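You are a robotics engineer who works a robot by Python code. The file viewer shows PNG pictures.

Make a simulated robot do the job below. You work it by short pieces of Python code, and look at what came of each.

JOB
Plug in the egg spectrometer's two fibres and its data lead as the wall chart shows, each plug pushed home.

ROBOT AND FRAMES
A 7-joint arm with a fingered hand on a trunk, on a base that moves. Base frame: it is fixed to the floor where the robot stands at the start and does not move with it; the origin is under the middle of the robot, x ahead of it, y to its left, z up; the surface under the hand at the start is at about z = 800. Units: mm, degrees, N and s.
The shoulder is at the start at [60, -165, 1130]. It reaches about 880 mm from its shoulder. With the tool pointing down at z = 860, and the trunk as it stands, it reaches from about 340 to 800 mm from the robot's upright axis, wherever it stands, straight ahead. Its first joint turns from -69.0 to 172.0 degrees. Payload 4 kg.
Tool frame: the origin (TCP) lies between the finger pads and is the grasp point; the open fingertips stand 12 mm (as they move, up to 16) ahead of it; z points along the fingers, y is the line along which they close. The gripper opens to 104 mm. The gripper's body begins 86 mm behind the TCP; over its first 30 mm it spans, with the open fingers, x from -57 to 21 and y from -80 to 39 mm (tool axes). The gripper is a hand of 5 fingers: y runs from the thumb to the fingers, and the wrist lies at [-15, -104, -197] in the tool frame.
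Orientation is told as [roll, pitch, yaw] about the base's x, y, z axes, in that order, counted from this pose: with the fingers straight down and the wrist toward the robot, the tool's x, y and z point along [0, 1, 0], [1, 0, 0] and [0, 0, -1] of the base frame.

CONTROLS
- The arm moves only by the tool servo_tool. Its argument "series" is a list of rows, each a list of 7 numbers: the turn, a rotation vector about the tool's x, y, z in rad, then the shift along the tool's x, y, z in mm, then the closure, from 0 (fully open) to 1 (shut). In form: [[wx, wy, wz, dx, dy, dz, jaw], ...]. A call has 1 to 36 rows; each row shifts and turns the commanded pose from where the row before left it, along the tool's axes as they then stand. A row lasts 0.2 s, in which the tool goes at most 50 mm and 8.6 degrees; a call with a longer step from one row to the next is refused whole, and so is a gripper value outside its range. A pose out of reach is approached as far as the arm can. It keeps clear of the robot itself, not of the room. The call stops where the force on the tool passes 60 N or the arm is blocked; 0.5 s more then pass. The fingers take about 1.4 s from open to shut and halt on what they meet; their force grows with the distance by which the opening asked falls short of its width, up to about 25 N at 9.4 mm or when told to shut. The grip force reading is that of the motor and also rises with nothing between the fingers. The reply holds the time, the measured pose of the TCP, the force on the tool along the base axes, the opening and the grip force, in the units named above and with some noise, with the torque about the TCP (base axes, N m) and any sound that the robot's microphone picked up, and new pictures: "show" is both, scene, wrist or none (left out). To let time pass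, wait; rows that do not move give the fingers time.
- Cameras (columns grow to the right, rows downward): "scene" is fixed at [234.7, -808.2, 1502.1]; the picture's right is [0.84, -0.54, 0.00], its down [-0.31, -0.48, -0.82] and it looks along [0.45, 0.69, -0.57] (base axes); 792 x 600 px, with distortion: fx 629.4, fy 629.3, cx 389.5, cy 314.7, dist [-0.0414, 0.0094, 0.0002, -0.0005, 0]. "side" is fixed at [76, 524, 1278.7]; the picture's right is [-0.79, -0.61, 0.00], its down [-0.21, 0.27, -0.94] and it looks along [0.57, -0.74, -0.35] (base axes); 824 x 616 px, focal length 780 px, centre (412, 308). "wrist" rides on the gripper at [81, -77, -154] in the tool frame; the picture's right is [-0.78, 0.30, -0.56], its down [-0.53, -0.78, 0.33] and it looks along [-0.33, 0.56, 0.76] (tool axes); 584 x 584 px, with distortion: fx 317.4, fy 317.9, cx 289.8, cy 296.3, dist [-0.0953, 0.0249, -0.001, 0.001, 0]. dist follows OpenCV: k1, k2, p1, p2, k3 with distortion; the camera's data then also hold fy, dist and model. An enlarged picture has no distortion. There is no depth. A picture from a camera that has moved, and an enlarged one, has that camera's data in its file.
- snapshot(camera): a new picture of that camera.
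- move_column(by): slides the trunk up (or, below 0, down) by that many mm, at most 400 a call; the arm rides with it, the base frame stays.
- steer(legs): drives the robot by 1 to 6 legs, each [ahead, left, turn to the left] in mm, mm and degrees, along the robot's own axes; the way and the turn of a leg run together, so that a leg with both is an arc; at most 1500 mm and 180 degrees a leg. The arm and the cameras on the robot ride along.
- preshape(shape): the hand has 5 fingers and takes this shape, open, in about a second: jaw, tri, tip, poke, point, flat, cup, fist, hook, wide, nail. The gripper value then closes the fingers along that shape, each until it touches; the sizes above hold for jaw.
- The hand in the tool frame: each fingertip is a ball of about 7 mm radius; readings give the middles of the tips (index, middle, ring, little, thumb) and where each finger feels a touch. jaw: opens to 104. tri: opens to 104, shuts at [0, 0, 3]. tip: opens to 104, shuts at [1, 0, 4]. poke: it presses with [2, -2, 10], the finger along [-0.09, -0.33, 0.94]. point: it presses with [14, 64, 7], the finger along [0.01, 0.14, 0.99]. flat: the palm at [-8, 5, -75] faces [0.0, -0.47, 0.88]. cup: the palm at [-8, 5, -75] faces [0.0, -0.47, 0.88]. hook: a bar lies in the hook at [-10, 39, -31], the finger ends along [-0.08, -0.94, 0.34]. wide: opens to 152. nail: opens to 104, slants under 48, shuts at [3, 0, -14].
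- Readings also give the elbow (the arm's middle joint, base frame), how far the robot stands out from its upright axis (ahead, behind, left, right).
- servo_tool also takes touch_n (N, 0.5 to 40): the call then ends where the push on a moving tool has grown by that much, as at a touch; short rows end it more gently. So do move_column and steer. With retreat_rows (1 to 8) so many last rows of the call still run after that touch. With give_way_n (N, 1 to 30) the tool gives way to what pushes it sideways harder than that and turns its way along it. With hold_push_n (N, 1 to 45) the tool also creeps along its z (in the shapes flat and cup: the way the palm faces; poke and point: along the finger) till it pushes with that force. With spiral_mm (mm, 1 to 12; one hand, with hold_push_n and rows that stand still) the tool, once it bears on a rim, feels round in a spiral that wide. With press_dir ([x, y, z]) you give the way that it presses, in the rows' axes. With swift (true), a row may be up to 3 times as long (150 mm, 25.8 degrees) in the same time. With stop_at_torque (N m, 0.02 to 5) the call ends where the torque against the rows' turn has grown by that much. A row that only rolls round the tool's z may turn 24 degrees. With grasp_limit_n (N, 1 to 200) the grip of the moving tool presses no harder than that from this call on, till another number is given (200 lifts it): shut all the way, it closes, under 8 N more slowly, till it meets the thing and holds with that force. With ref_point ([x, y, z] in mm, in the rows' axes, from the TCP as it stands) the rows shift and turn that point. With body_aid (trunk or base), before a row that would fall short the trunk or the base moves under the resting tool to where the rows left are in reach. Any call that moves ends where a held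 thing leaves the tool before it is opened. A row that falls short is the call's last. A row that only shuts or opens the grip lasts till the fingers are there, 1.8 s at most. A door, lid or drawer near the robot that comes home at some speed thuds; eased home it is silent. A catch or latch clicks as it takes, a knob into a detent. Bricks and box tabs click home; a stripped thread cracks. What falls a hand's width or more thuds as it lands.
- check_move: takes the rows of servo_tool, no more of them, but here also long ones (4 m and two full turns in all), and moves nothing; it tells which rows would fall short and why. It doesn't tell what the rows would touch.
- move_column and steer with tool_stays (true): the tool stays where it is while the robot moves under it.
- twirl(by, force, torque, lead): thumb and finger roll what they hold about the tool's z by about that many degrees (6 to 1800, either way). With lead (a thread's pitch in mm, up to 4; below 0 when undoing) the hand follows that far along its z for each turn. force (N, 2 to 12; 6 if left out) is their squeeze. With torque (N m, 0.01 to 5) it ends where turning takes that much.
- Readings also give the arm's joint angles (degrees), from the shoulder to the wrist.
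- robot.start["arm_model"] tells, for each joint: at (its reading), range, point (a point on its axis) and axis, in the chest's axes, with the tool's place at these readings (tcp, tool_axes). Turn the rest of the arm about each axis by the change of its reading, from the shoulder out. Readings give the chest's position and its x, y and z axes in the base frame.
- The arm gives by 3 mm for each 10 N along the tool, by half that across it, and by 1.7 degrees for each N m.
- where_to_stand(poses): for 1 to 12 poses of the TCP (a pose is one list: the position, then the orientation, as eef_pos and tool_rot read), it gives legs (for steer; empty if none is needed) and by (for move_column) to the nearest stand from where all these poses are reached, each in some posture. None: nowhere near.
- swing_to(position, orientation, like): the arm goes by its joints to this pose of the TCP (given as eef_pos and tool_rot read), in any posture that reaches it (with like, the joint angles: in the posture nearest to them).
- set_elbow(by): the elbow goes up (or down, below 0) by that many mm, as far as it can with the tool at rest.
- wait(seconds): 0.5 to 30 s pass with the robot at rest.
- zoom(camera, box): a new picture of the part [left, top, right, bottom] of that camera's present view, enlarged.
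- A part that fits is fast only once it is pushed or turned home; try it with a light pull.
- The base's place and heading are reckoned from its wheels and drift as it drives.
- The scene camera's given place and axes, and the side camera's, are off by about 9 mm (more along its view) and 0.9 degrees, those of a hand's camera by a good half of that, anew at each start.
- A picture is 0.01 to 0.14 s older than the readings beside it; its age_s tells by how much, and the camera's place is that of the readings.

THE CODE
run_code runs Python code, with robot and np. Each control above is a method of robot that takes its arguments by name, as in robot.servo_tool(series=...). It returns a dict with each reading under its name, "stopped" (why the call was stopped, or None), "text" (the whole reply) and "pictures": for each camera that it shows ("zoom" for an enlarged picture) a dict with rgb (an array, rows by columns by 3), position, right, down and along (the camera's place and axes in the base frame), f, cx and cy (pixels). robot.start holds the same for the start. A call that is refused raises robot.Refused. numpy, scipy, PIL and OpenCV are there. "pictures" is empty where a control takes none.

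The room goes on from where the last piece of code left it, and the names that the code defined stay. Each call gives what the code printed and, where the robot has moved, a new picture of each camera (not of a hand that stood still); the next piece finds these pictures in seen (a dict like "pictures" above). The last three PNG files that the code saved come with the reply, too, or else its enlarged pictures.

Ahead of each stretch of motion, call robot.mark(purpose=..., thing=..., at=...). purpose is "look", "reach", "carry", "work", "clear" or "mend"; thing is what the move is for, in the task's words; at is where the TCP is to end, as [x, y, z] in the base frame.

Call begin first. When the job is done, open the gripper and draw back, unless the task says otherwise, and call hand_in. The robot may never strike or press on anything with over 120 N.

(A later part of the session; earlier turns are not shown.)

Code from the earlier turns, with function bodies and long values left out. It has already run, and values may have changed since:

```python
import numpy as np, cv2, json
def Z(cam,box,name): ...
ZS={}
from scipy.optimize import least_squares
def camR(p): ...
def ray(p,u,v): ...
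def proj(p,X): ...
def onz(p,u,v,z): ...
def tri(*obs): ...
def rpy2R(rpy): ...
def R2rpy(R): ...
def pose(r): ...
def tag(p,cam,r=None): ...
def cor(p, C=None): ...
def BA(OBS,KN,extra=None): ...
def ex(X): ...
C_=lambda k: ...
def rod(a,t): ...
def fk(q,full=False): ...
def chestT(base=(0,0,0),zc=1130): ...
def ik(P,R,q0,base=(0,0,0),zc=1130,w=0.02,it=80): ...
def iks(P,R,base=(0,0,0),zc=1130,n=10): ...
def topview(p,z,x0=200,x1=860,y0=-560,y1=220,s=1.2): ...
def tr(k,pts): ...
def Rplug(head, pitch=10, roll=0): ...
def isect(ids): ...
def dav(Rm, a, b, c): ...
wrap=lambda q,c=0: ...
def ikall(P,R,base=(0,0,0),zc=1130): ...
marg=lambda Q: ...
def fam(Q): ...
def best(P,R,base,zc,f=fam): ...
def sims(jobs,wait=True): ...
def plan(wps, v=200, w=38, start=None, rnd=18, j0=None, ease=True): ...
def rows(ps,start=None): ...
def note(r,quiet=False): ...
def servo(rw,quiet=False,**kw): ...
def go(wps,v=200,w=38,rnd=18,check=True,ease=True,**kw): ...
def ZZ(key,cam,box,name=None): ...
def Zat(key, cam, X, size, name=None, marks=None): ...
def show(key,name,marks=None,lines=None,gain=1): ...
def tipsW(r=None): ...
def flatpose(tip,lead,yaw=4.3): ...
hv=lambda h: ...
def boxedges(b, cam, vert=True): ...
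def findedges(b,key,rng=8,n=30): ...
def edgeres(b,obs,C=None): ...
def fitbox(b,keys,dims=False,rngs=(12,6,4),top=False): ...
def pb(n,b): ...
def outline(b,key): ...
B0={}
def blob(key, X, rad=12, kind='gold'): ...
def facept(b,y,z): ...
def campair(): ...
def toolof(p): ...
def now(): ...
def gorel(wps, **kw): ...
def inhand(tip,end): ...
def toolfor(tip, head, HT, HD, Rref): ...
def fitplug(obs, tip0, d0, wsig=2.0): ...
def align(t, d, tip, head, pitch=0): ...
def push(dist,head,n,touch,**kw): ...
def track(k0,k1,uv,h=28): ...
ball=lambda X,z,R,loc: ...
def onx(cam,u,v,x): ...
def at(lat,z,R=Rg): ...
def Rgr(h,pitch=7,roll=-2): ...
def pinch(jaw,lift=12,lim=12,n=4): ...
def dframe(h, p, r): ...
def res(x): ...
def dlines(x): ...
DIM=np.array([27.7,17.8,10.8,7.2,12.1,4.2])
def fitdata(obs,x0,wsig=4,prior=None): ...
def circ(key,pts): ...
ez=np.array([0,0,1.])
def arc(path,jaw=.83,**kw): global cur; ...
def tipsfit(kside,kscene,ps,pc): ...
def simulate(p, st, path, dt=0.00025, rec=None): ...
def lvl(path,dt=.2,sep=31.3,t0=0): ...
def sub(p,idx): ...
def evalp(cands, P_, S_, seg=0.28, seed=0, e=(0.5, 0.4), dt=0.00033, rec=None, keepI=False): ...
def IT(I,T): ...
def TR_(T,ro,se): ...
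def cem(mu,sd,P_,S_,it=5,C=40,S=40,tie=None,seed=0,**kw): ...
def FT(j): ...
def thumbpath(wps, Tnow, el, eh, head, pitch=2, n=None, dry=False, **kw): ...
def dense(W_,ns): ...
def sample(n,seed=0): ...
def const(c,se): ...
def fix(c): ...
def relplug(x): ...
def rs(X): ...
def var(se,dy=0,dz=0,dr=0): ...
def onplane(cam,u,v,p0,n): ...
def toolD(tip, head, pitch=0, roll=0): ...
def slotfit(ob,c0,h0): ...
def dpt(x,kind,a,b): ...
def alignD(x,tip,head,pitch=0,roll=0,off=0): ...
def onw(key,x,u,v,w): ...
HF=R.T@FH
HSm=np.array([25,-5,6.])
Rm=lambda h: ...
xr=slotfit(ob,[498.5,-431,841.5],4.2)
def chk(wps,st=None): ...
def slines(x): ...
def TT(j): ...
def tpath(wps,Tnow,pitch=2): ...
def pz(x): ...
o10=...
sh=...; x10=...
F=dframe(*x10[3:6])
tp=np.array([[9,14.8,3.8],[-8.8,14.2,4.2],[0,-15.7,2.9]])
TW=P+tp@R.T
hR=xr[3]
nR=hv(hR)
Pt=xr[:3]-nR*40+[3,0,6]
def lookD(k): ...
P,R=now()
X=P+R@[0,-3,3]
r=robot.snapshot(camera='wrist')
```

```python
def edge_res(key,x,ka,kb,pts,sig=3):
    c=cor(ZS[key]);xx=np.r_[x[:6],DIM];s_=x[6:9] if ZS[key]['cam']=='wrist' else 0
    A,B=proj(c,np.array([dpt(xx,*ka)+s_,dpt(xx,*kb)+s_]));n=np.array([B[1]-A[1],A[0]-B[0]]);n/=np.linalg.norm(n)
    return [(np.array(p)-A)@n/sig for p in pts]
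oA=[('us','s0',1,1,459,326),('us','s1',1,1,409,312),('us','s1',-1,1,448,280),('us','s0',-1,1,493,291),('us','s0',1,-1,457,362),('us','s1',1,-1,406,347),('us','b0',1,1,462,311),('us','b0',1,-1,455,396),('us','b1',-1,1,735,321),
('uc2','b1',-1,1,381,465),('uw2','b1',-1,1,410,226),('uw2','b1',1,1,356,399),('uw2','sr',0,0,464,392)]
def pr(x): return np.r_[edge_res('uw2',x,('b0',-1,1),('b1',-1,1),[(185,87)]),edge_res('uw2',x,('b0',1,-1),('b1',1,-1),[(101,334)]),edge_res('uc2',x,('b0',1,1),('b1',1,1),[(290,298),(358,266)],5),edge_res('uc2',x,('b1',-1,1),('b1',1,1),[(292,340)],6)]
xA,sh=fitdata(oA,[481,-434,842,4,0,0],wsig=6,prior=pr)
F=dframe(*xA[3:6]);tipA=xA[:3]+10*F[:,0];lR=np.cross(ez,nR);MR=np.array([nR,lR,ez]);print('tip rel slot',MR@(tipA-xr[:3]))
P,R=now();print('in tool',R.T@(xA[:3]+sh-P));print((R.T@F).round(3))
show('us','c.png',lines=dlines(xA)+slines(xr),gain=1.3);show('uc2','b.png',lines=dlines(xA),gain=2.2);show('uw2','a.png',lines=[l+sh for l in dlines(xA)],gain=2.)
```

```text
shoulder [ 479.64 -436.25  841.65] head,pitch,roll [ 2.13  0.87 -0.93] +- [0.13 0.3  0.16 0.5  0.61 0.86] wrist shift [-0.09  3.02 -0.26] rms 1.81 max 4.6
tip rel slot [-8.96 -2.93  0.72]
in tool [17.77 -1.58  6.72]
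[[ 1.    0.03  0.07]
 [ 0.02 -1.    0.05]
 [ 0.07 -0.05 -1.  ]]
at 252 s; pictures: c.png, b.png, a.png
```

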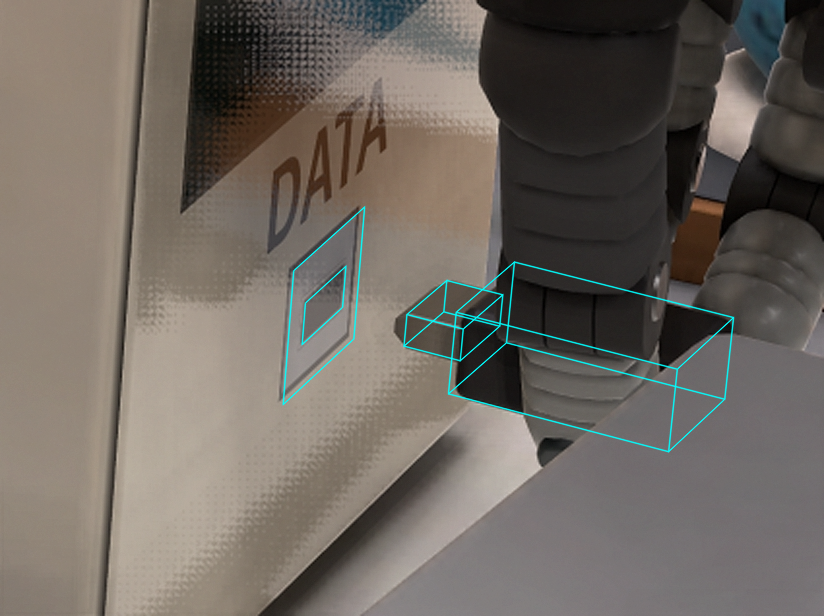

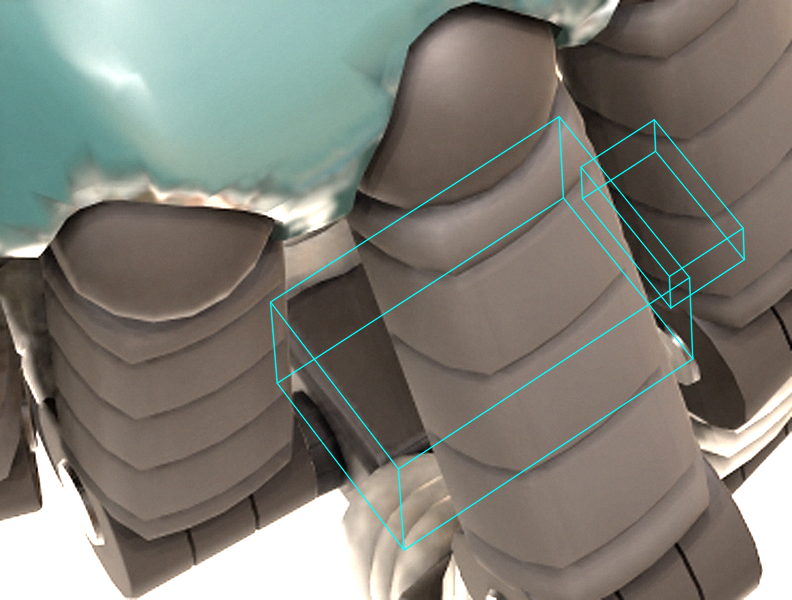

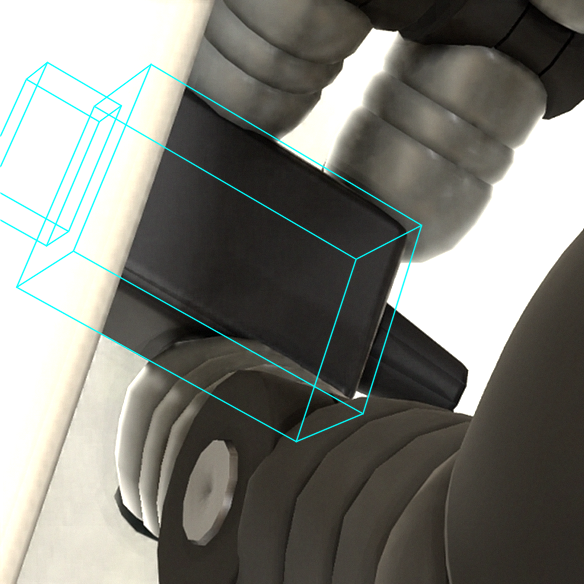

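```python
obS=[('rdc','s',1,1,348,252),('rdc','s',-1,1,453,364),('rdc','s',-1,-1,453,405),('rdc','s',1,-1,348,290),('rds','s',1,1,406,314),('rds','s',-1,1,463,262),('rds','s',-1,-1,458,320),('rds','s',1,-1,402,372)]
cen={k:np.mean([o[4:] for o in obS if o[0]==k],0) for k in ('rdc','rds')}
S_,e_=tri((cor(ZS['rdc']),*cen['rdc']),(cor(ZS['rds']),*cen['rds']));print('slot',S_,e_,xr[:3])
SH={}
for k in cen:
    c=cor(ZS[k]);d=ray(c,*cen[k]);d=d[1] if isinstance(d,tuple) else d;d=d/np.linalg.norm(d);v=S_-c['position'];SH[ZS[k]['cam']]=-(v-d*(v@d))
print(SH)
def fitD2(obs,edges,x0,wsig=6):
    cams={k:cor(ZS[k]) for k in set([o[0] for o in obs]+[e[0] for e in edges])}
    def pt(x,k,*a):
        D=np.array(DIM,float).copy()
        return dpt(np.r_[x[:6],D],*a)+(x[6:9] if ZS[k]['cam']=='wrist' else SH[ZS[k]['cam']])
    def res(x):
        o=[]
        for k,kind,a,b,u,v in obs: o+=list((proj(cams[k],pt(x,k,kind,a,b))[0]-[u,v])/(2 if kind[0]=='s' and kind!='sr' else 4))
        for k,ka,kb,pts,sg in edges:
            A,B=proj(cams[k],np.array([pt(x,k,*ka),pt(x,k,*kb)]));n=np.array([B[1]-A[1],A[0]-B[0]]);n/=np.linalg.norm(n);o+=[(np.array(p)-A)@n/sg for p in pts]
        return np.r_[o,x[6:9]/wsig]
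    s=least_squares(res,np.r_[x0[:6],0,0,0]);sd=np.sqrt(np.diag(np.linalg.inv(s.jac.T@s.jac)))
    print(s.x.round(2),sd[:6].round(2),s.fun.round(1));return np.r_[s.x[:6],DIM],s.x[6:9]
k_=.95
oB=[o for o in oA if o[0]=='us']+[('uc2','b1',-k_,.92,383,461),('uw2','b1',-k_,.92,408,227),('uw2','b1',k_,.92,356,397)]
eB=[('uw2',('b0',-k_,.92),('b1',-k_,.92),[(185,87),(300,157)],3),('uw2',('b0',k_,-.92),('b1',k_,-.92),[(101,334),(145,358)],3),('uc2',('b0',k_,.92),('b1',k_,.92),[(290,298),(358,266)],5)]
xB,sh=fitD2(oB,eB,xA)
F=dframe(*xB[3:6]);tipB=xB[:3]+10*F[:,0];print('tip rel slot',MR@(tipB-S_));P,R=now();print('in tool',R.T@(xB[:3]+sh-P));print((R.T@F).round(3))
show('us','c.png',lines=[l+SH['side'] for l in dlines(xB)],gain=1.3);show('uc2','b.png',lines=[l+SH['scene'] for l in dlines(xB)],gain=2.2);show('uw2','a.png',lines=[l+sh for l in dlines(xB)],gain=2.)
```

```text
slot [ 498.18 -432.31  841.1 ] [0.4, 0.4] [ 498.34 -432.26  841.09]
{'scene': array([-0.37, -0.08, -0.19]), 'side': array([0.37, 0.08, 0.19])}
[ 479.18 -435.78  841.78    2.7     0.68   -1.01    3.3     5.39    4.32] [0.16 0.37 0.19 0.7  0.76 0.89] [ 1.6  1.  -1.7  0.9 -1.7 -0.3  3.9  1.2  1.1 -1.1 -1.6 -0.8 -1.7  0.1 -1.8 -0.8 -0.7 -1.6  0.7  2.4  0.4 -1.5 -0.7  2.3  1.1  0.1 -0.9 -1.   0.4
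  2.5  0.6  0.9  0.7]
tip rel slot [-9.22 -2.28  0.8 ]
in tool [21.26 -3.91  2.12]
[[ 1.    0.02  0.07]
 [ 0.01 -1.    0.05]
 [ 0.07 -0.05 -1.  ]]
at 252 s; pictures: c.png, b.png, a.png
```

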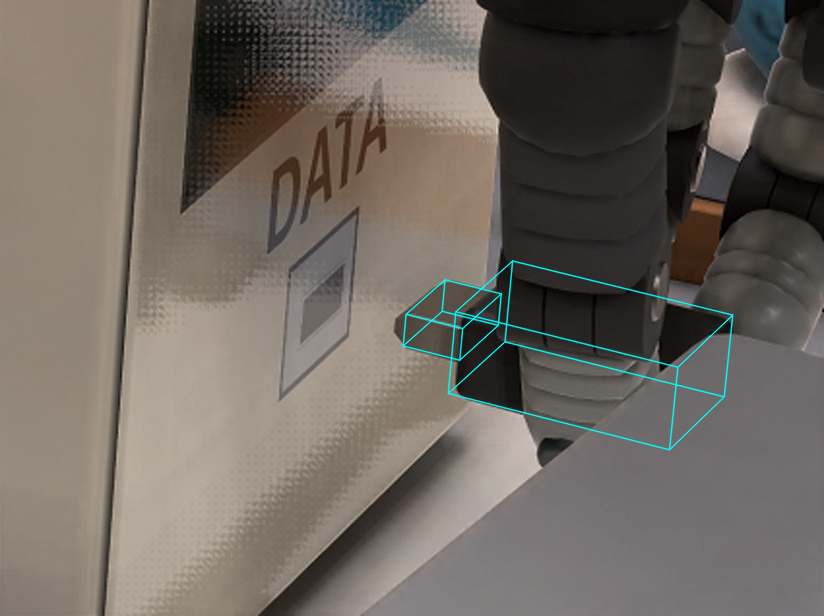

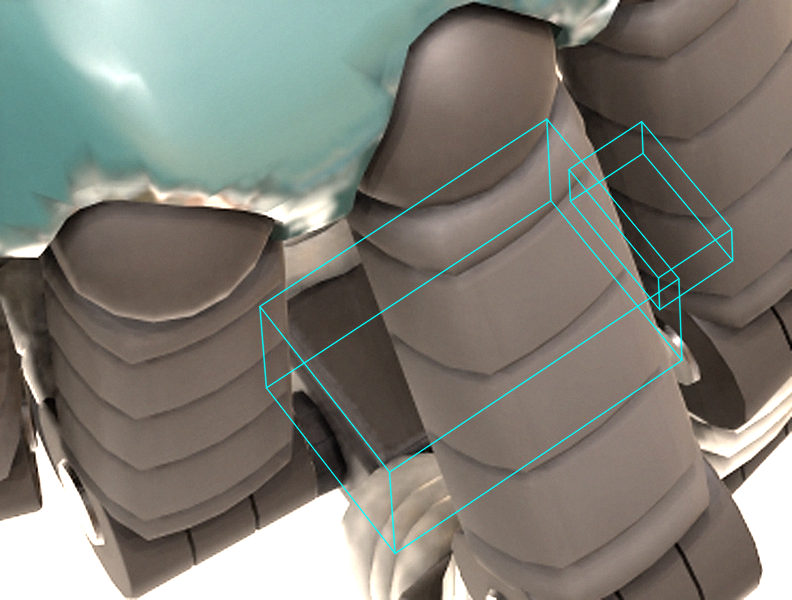

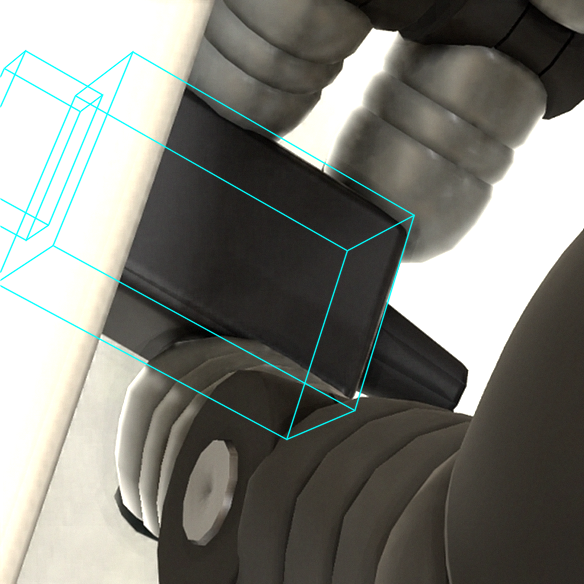

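```python
Pg,Rg=alignD(xB,S_-nR*3.2+lR*.15,4.0,1.0,0)
robot.mark(purpose='work',thing='black data plug into the readout DATA socket',at=[float(c) for c in Pg+nR*13])
r=gorel([(Pg,Rg,1.)],v=12,w=10,extra=[[0,0,0,0,0,0,1.]]*2,touch_n=4);print(now()[0],Pg)
P,R=now();X=P+R@[0,-3,3]
Zat('vc','scene',X,50);show('vc','b.png',gain=2.2)
Zat('vs','side',S_-nR*14,70);show('vs','c.png',gain=1.4)
Zat('vw','wrist',X+R@[-2,0,0],80);show('vw','a.png',gain=2.0)
```

```text
t 253.6 stop: None pos [466.8, -433.8, 845.5] rot [5.2, -3.2, -85.1] F [0.4, 0.9, 0.9] open 14.9 grip 11.5 q [85.9, 49.9, -122.9, 77.6, -125.8, 72.1, -47.3] zc 1249.6
    mean force: [-0.21, 0.9, 0.43] | touch: [[8.8, 8.7, 3.0], [-9.3, 7.9, 2.7], -, -, [-0.8, -9.6, 3.0]] | joints allow a turn about the tool's z of: [80.0, -90.0]
[ 467.54 -433.48  844.19] [ 467.18 -433.34  845.75]
at 254 s; pictures: scene, wrist, side, b.png, c.png, a.png
```

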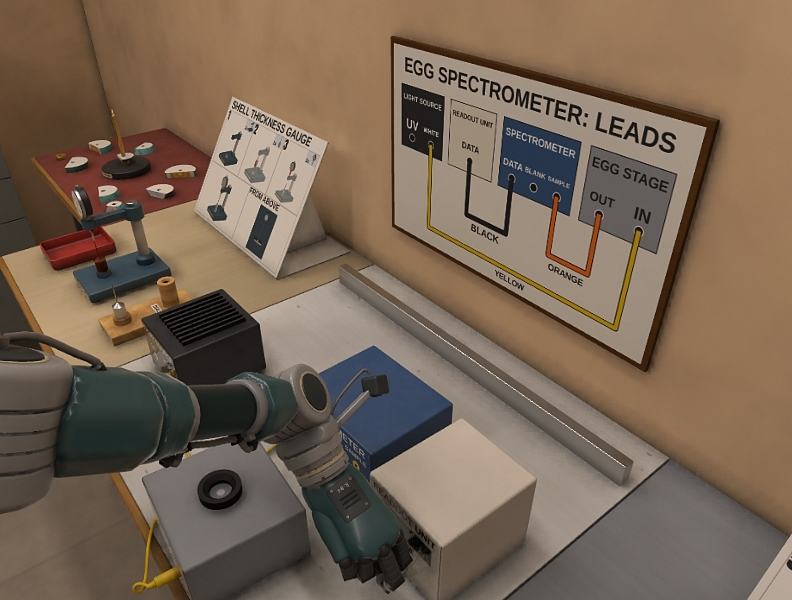

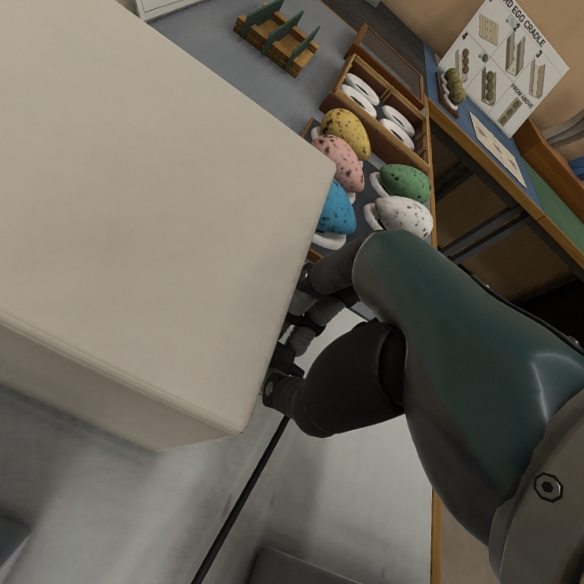

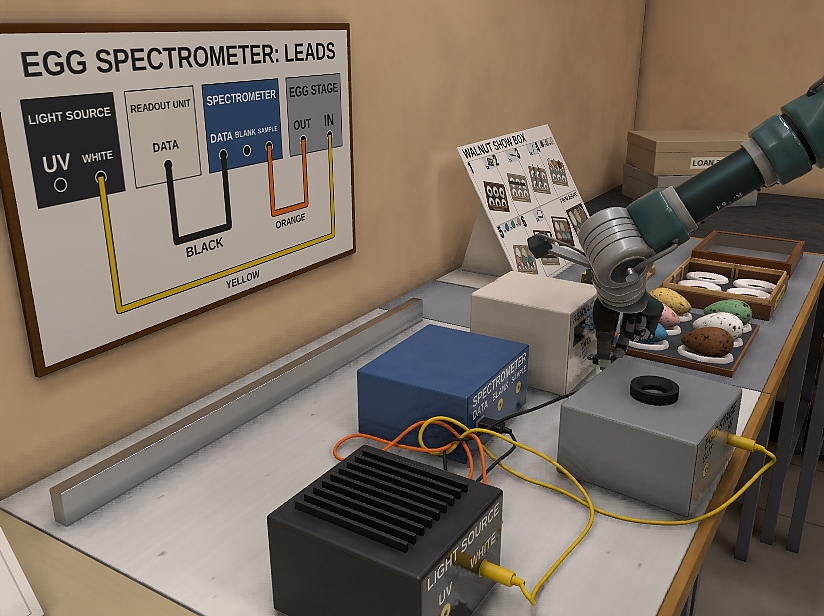

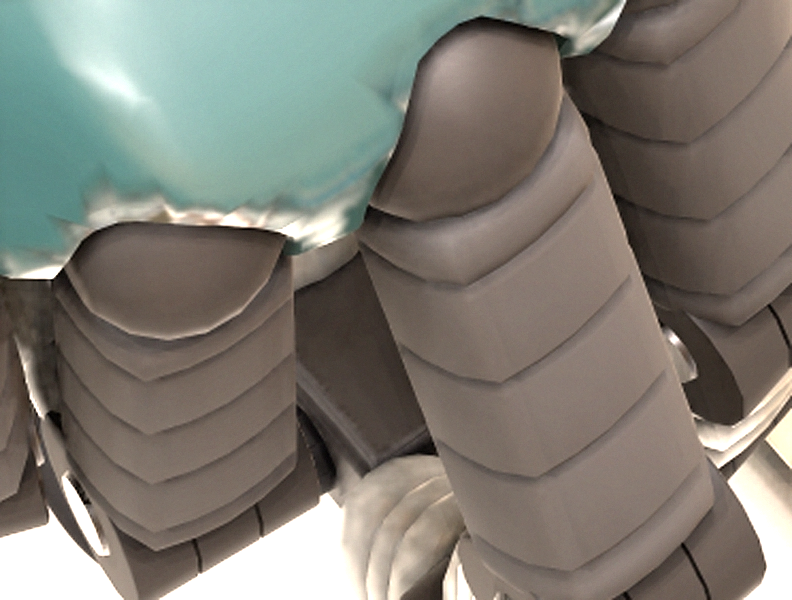

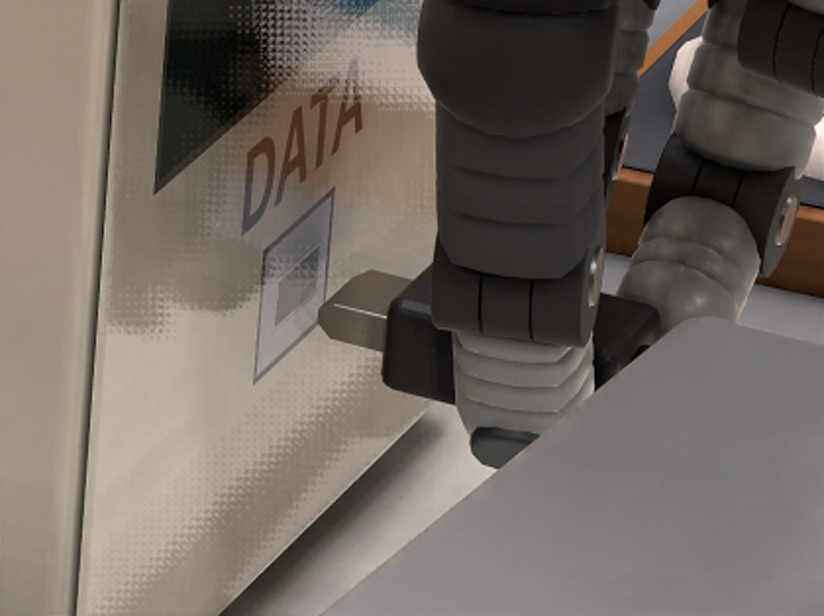

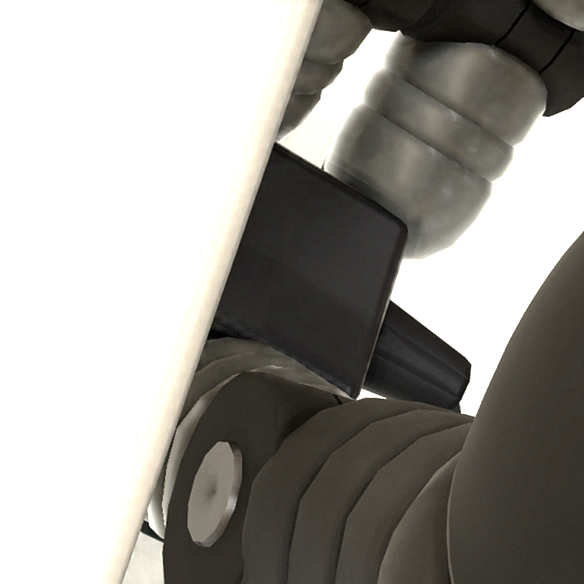

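```python
oC=[('vs','s1',1,1,333,305),('vs','s1',-1,1,371,269),('vs','s0',1,1,387,317),('vs','s0',1,-1,384,352),('vs','s1',1,-1,331,339),('vs','b0',1,1,388,302),('vs','b0',1,-1,381,387),('vs','b1',-1,1,660,308),
('vc','b1',-k_,.92,374,464),('vw','b1',-k_,.92,408,222),('vw','b1',k_,.92,359,396)]
eC=[('vw',('b0',-k_,.92),('b1',-k_,.92),[(273,143),(320,163)],3),('vc',('b0',k_,.92),('b1',k_,.92),[(298,291),(358,255)],5),('vs',('s0',-1,1),('s1',-1,1),[(414,279)],2)]
xC,sh=fitD2(oC,eC,xB)
F=dframe(*xC[3:6]);tipC=xC[:3]+10*F[:,0];print('tip rel slot',MR@(tipC-S_))
show('vs','c.png',lines=[l+SH['side'] for l in dlines(xC)]+[np.array([S_+lR*a*6.7+ez*b*2.75-nR*d+SH['side'] for d in (0,12)]) for a in (1,-1) for b in (1,-1)],gain=1.3)
```

```text
[ 484.52 -433.66  840.1     3.43    0.21   -1.71    0.39    0.1    -5.25] [0.16 0.4  0.2  0.83 0.78 0.95] [-0.7  0.3 -0.3  0.1  1.   1.1  1.3 -0.4 -0.8 -0.8 -1.5  0.2 -1.3 -0.5  0.3 -1.7  0.1  2.1  1.2 -0.1 -1.2  0.1 -1.1  1.1  0.6  1.3 -0.3  0.1  0.
 -0.9]
tip rel slot [-3.73 -0.46 -0.97]
at 254 s; pictures: c.png
```

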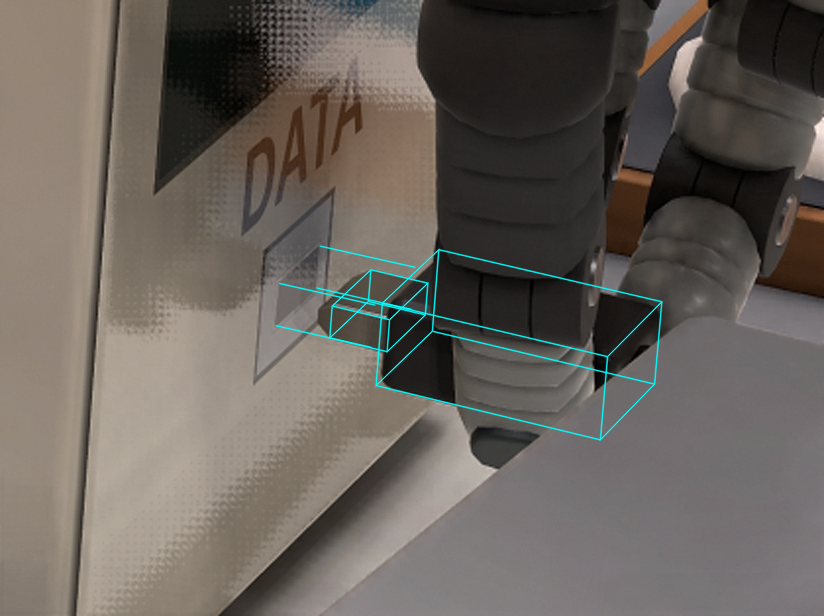

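```python
P,R=now();P0_=P.copy();rw=[]
for i in range(12):
    d=nR*1.45+((lR*.3+ez*.55) if i<2 else 0)
    rw.append([0,0,0,*(R.T@d),1.])
r=servo([[float(v) for v in q] for q in rw],touch_n=16,grasp_limit_n=16);print(r['fingertips'],MR@(now()[0]-P0_),r['wrist_torque'])
Zat('vs2','side',S_-nR*14,70);show('vs2','c.png',gain=1.4)
Zat('vc2','scene',now()[0]+R@[10,5,-10],70);show('vc2','b.png',gain=1.6)
```

```text
t 256.3 stop: None pos [477.5, -433.4, 847.3] rot [4.8, -3.3, -85.2] F [-9.1, -1.1, 1.0] open 14.7 grip 15.8 q [85.1, 47.5, -122.2, 73.5, -124.2, 71.8, -49.4] zc 1250.3
    touch: [[8.3, 8.1, 3.0], [-8.2, 8.6, 3.5], -, -, [-1.8, -8.4, 3.7]] | joints allow a turn about the tool's z of: [60.0, -90.0]
[[8.2, 12.0, 3.4], [-8.4, 14.1, 3.2], [-24.8, -4.9, -64.5], [-37.4, -5.8, -70.9], [-2.7, -13.8, 2.3]] [10.92 -0.51  2.09] [0.01, 0.02, -0.05]
at 256 s; pictures: scene, wrist, side, c.png, b.png
```

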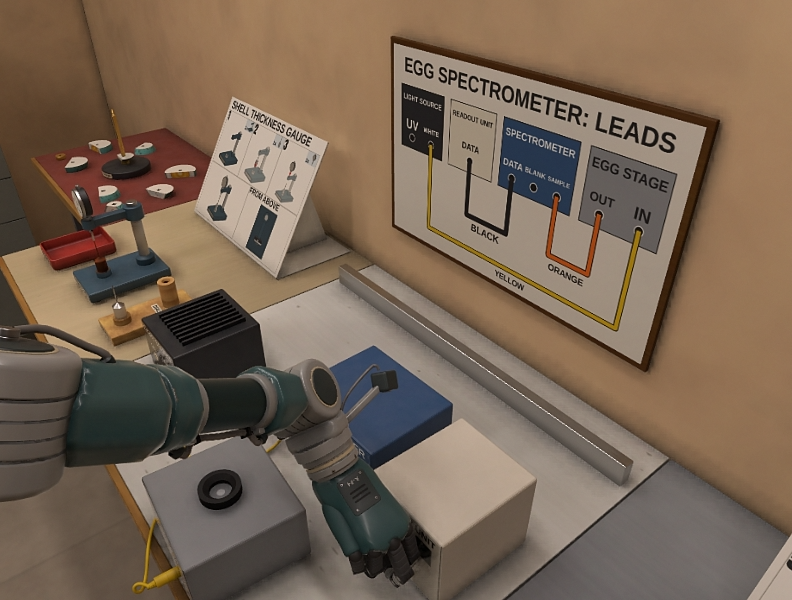

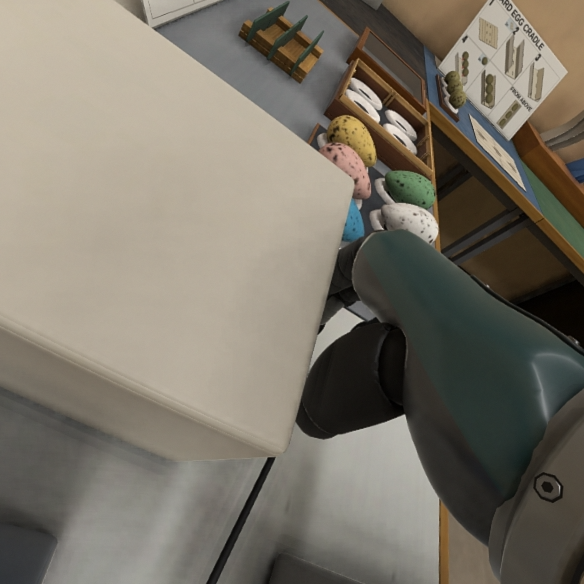

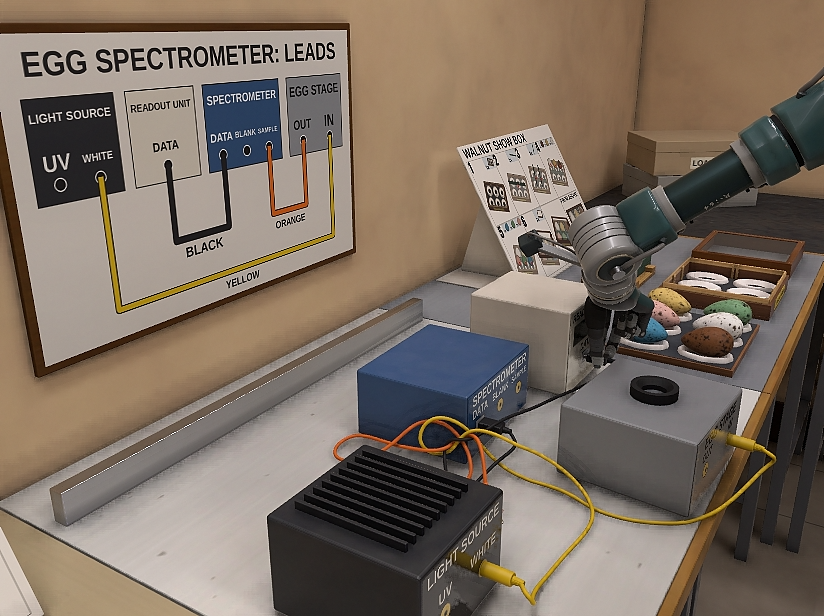

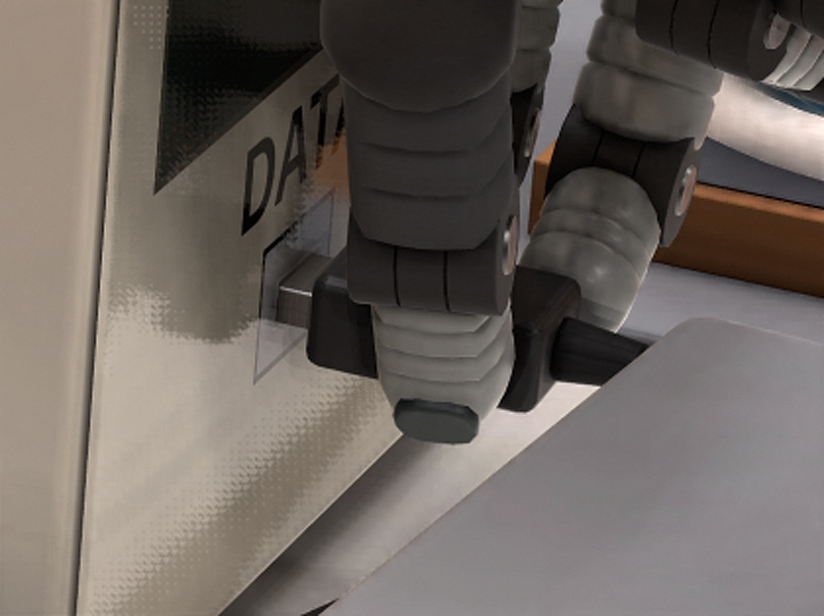

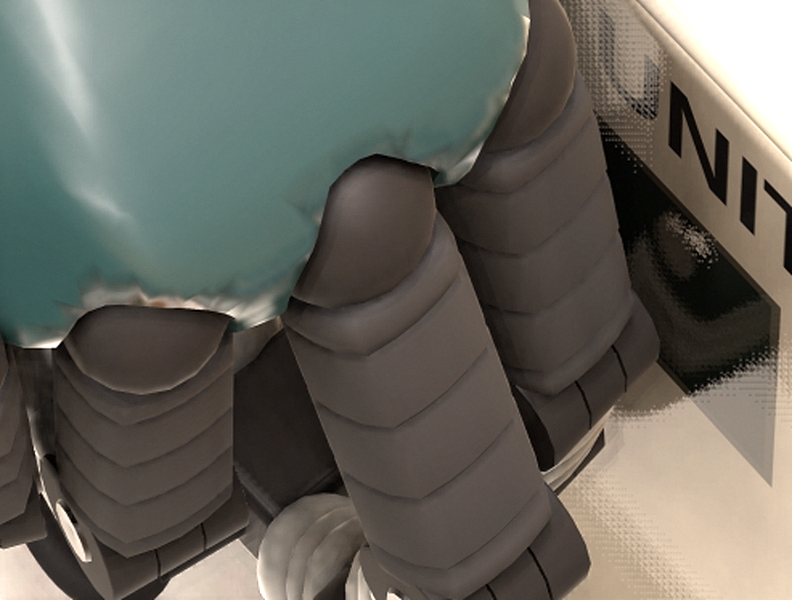

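```python
P,R=now();s=R.T@(nR*1.1)
r=servo([[0,0,0,*[float(v) for v in s],1.]]*6,touch_n=7,grasp_limit_n=18);print(r['fingertips'],MR@(now()[0]-P0_),r['wrist_torque'])
Zat('vs3','side',S_-nR*14,70);show('vs3','c.png',gain=1.4)
Zat('vc3','scene',now()[0]+R@[10,5,-10],70);show('vc3','b.png',gain=1.6)
```

```text
t 257.7 stop: None pos [483.1, -433.5, 846.6] rot [4.8, -3.3, -85.2] F [-14.4, 0.6, 2.6] open 14.3 grip 17.9 q [84.8, 46.6, -121.9, 71.8, -123.5, 71.6, -50.3] zc 1249.7
    touch: [[6.9, 8.1, 3.2], [-9.0, 8.2, 3.0], -, -, [-2.6, -10.0, 2.8]] | joints allow a turn about the tool's z of: [60.0, -90.0] | heard: snap
[[6.8, 13.4, 2.7], [-9.5, 12.2, 3.3], [-24.8, -4.9, -64.5], [-37.4, -5.8, -70.9], [-2.7, -13.8, 2.3]] [15.5  -0.1   3.87] [0.03, 0.04, -0.03]
at 258 s; pictures: scene, wrist, side, c.png, b.png
```

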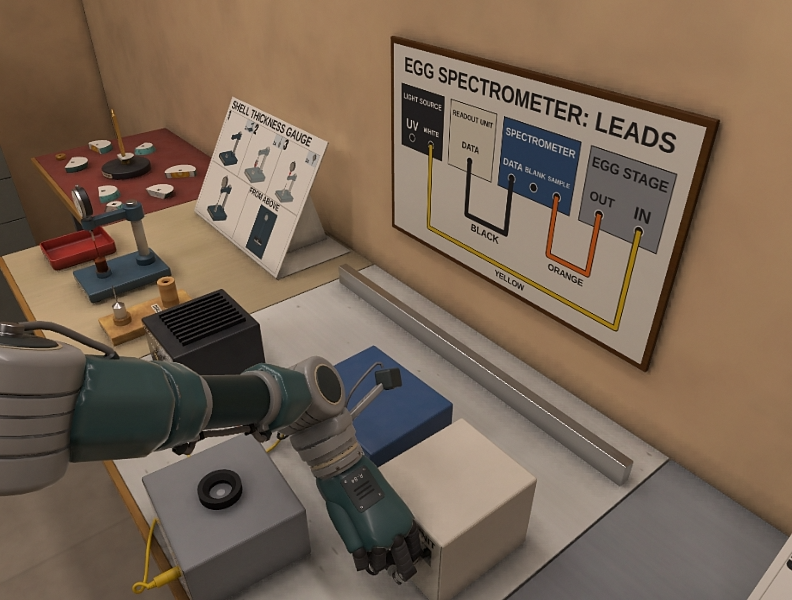

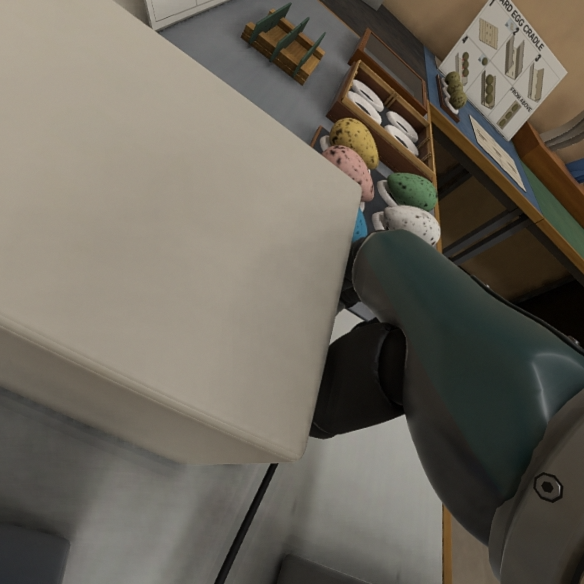

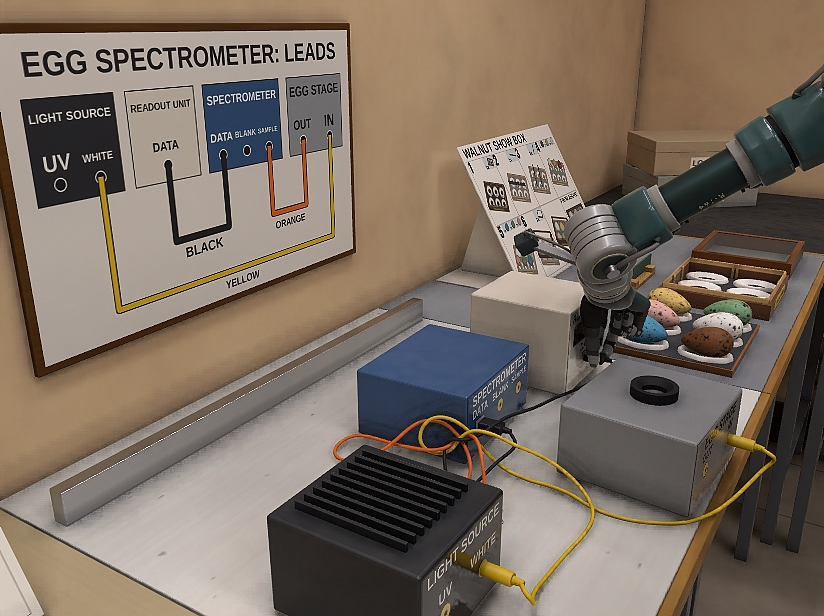

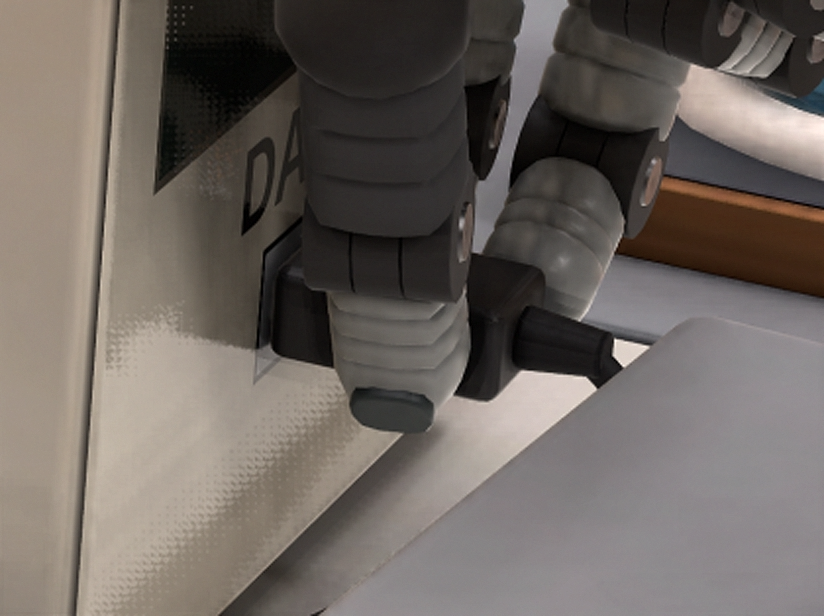

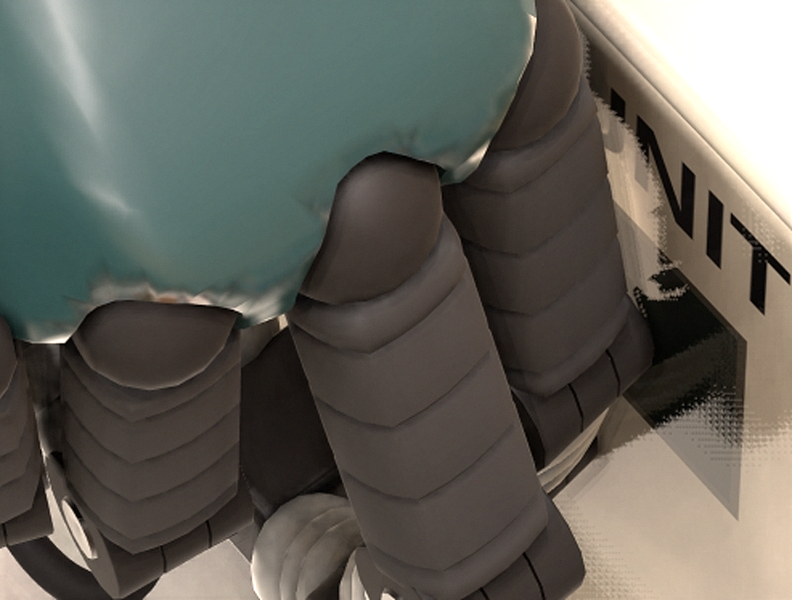

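```python
P,R=now();s=R.T@(-nR*1.9-ez*.15)
r=servo([[0,0,0,*[float(v) for v in s],1.]]*5+[[0,0,0,0,0,0,1.]]*2,grasp_limit_n=16);print(r['fingertips'],MR@(now()[0]-P0_),r['wrist_torque'])
Zat('vs4','side',S_-nR*14,70);show('vs4','c.png',gain=1.4)
Zat('oc1','scene',[480,-90,810],110);show('oc1','a.png',gain=1.2);Zat('os1','side',[520,-110,830],190);show('os1','b.png',gain=1.5)
```

```text
t 259.2 stop: None pos [479.0, -431.8, 847.6] rot [5.1, -3.3, -85.0] F [-0.4, -3.1, 1.4] open 13.7 grip 15.7 q [85.3, 47.9, -122.1, 74.5, -124.8, 71.9, -48.8] zc 1250.1
    mean force: [-0.2, -2.03, 1.56] | touch: [[7.7, 10.0, 4.3], [-8.5, 9.7, 3.0], -, -, [-0.5, -8.8, 3.2]] | joints allow a turn about the tool's z of: [70.0, -90.0]
[[8.2, 14.1, 4.3], [-9.5, 12.2, 3.3], [-24.8, -4.9, -64.5], [-37.4, -5.8, -70.9], [1.1, -14.3, 2.1]] [13.89  1.77  1.94] [-0.04, -0.02, 0.01]
at 259 s; pictures: scene, wrist, side, c.png, a.png, b.png
```

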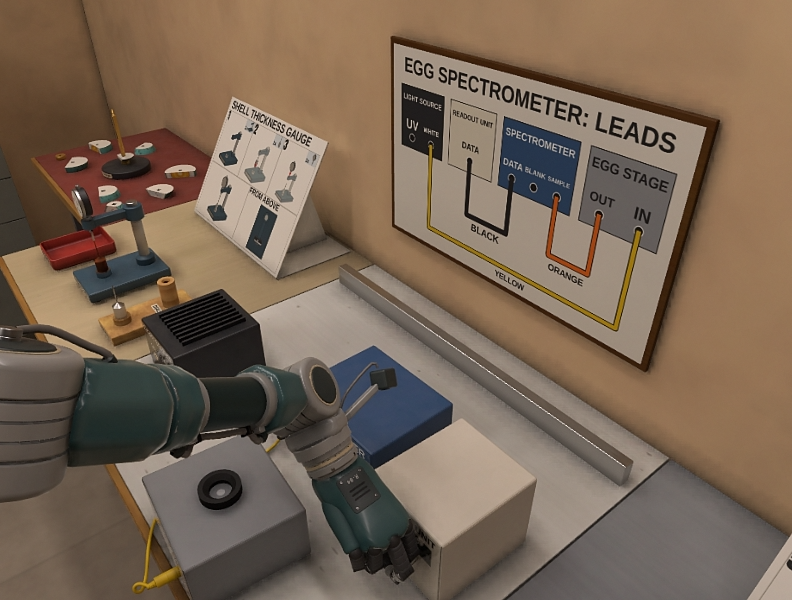

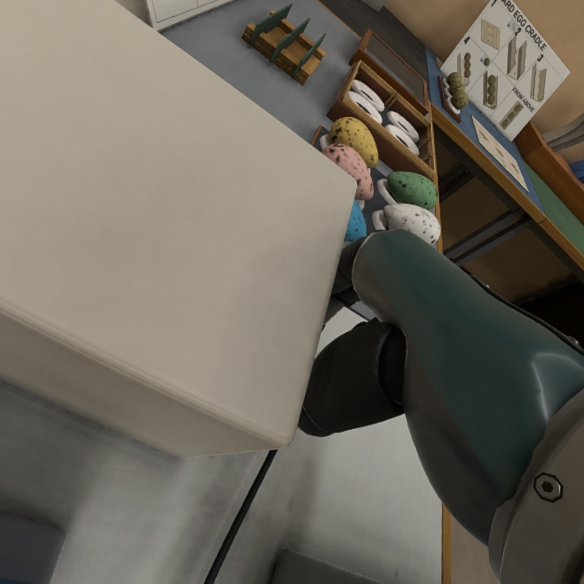

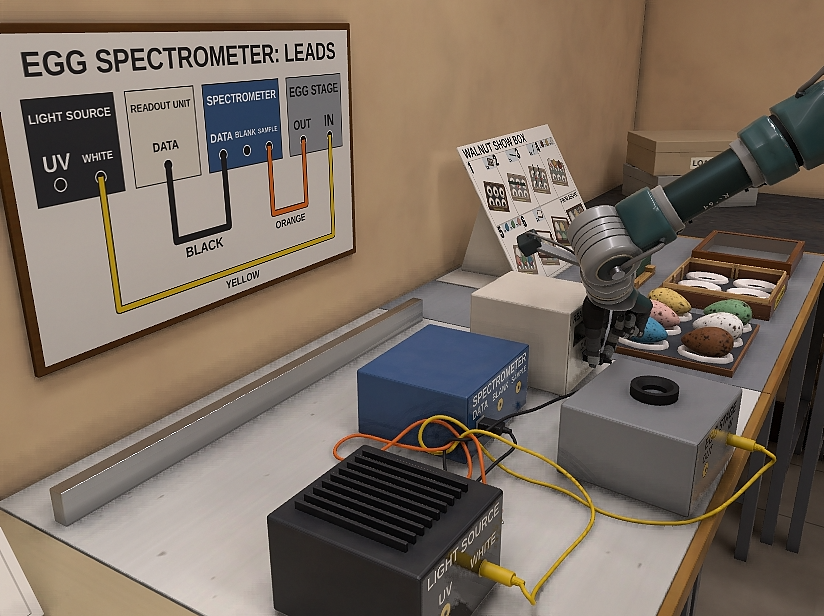

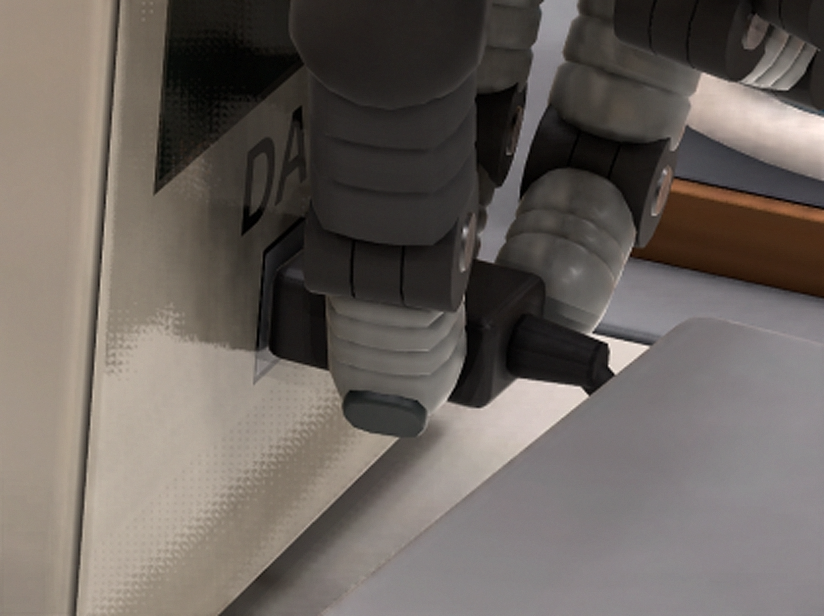

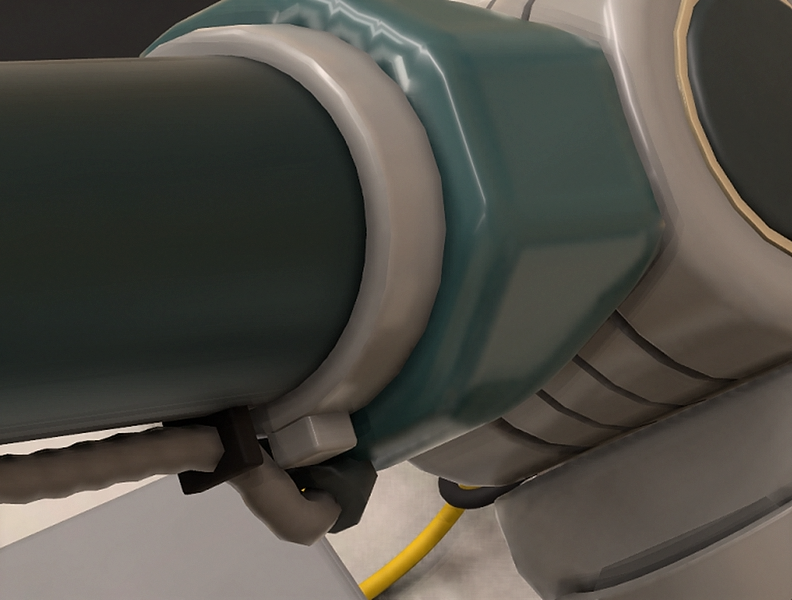

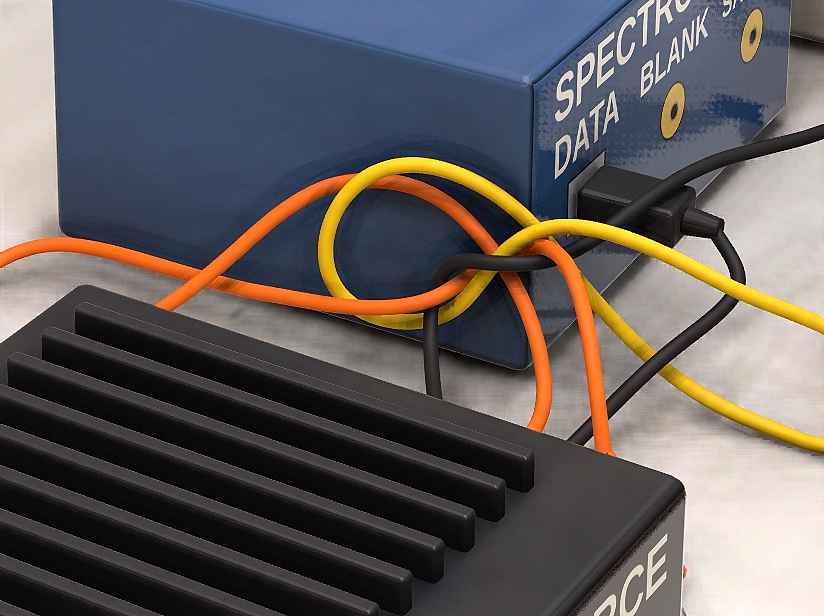

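```python
P,R=now();s=R.T@(-nR*1.2-lR*.4+ez*.2)
r=servo([[0,0,0,*[float(v) for v in s],1.]]*3+[[0,0,0,0,0,0,1.]]*2,touch_n=6);print(r['fingertips'],MR@(now()[0]-P0_),r['wrist_torque'])
Zat('vs5','side',S_-nR*14,70);show('vs5','c.png',gain=1.4)
```

```text
t 260.6 stop: None pos [478.2, -429.8, 846.1] rot [5.3, -3.1, -84.9] F [3.7, 0.3, 0.5] open 13.0 grip 16.1 q [85.5, 48.4, -122.0, 75.1, -125.0, 71.7, -48.7] zc 1249.0
    mean force: [3.39, 0.62, 0.76] | touch: [[8.4, 9.1, 4.1], [-7.8, 8.2, 3.1], -, -, [0.6, -9.3, 2.9]] | joints allow a turn about the tool's z of: [70.0, -90.0]
[[8.2, 14.1, 4.3], [-9.5, 12.2, 3.3], [-24.8, -4.9, -64.5], [-37.4, -5.8, -70.9], [1.1, -14.3, 2.1]] [12.69  2.08  1.62] [0.03, 0.01, 0.02]
at 261 s; pictures: scene, wrist, side, c.png
```

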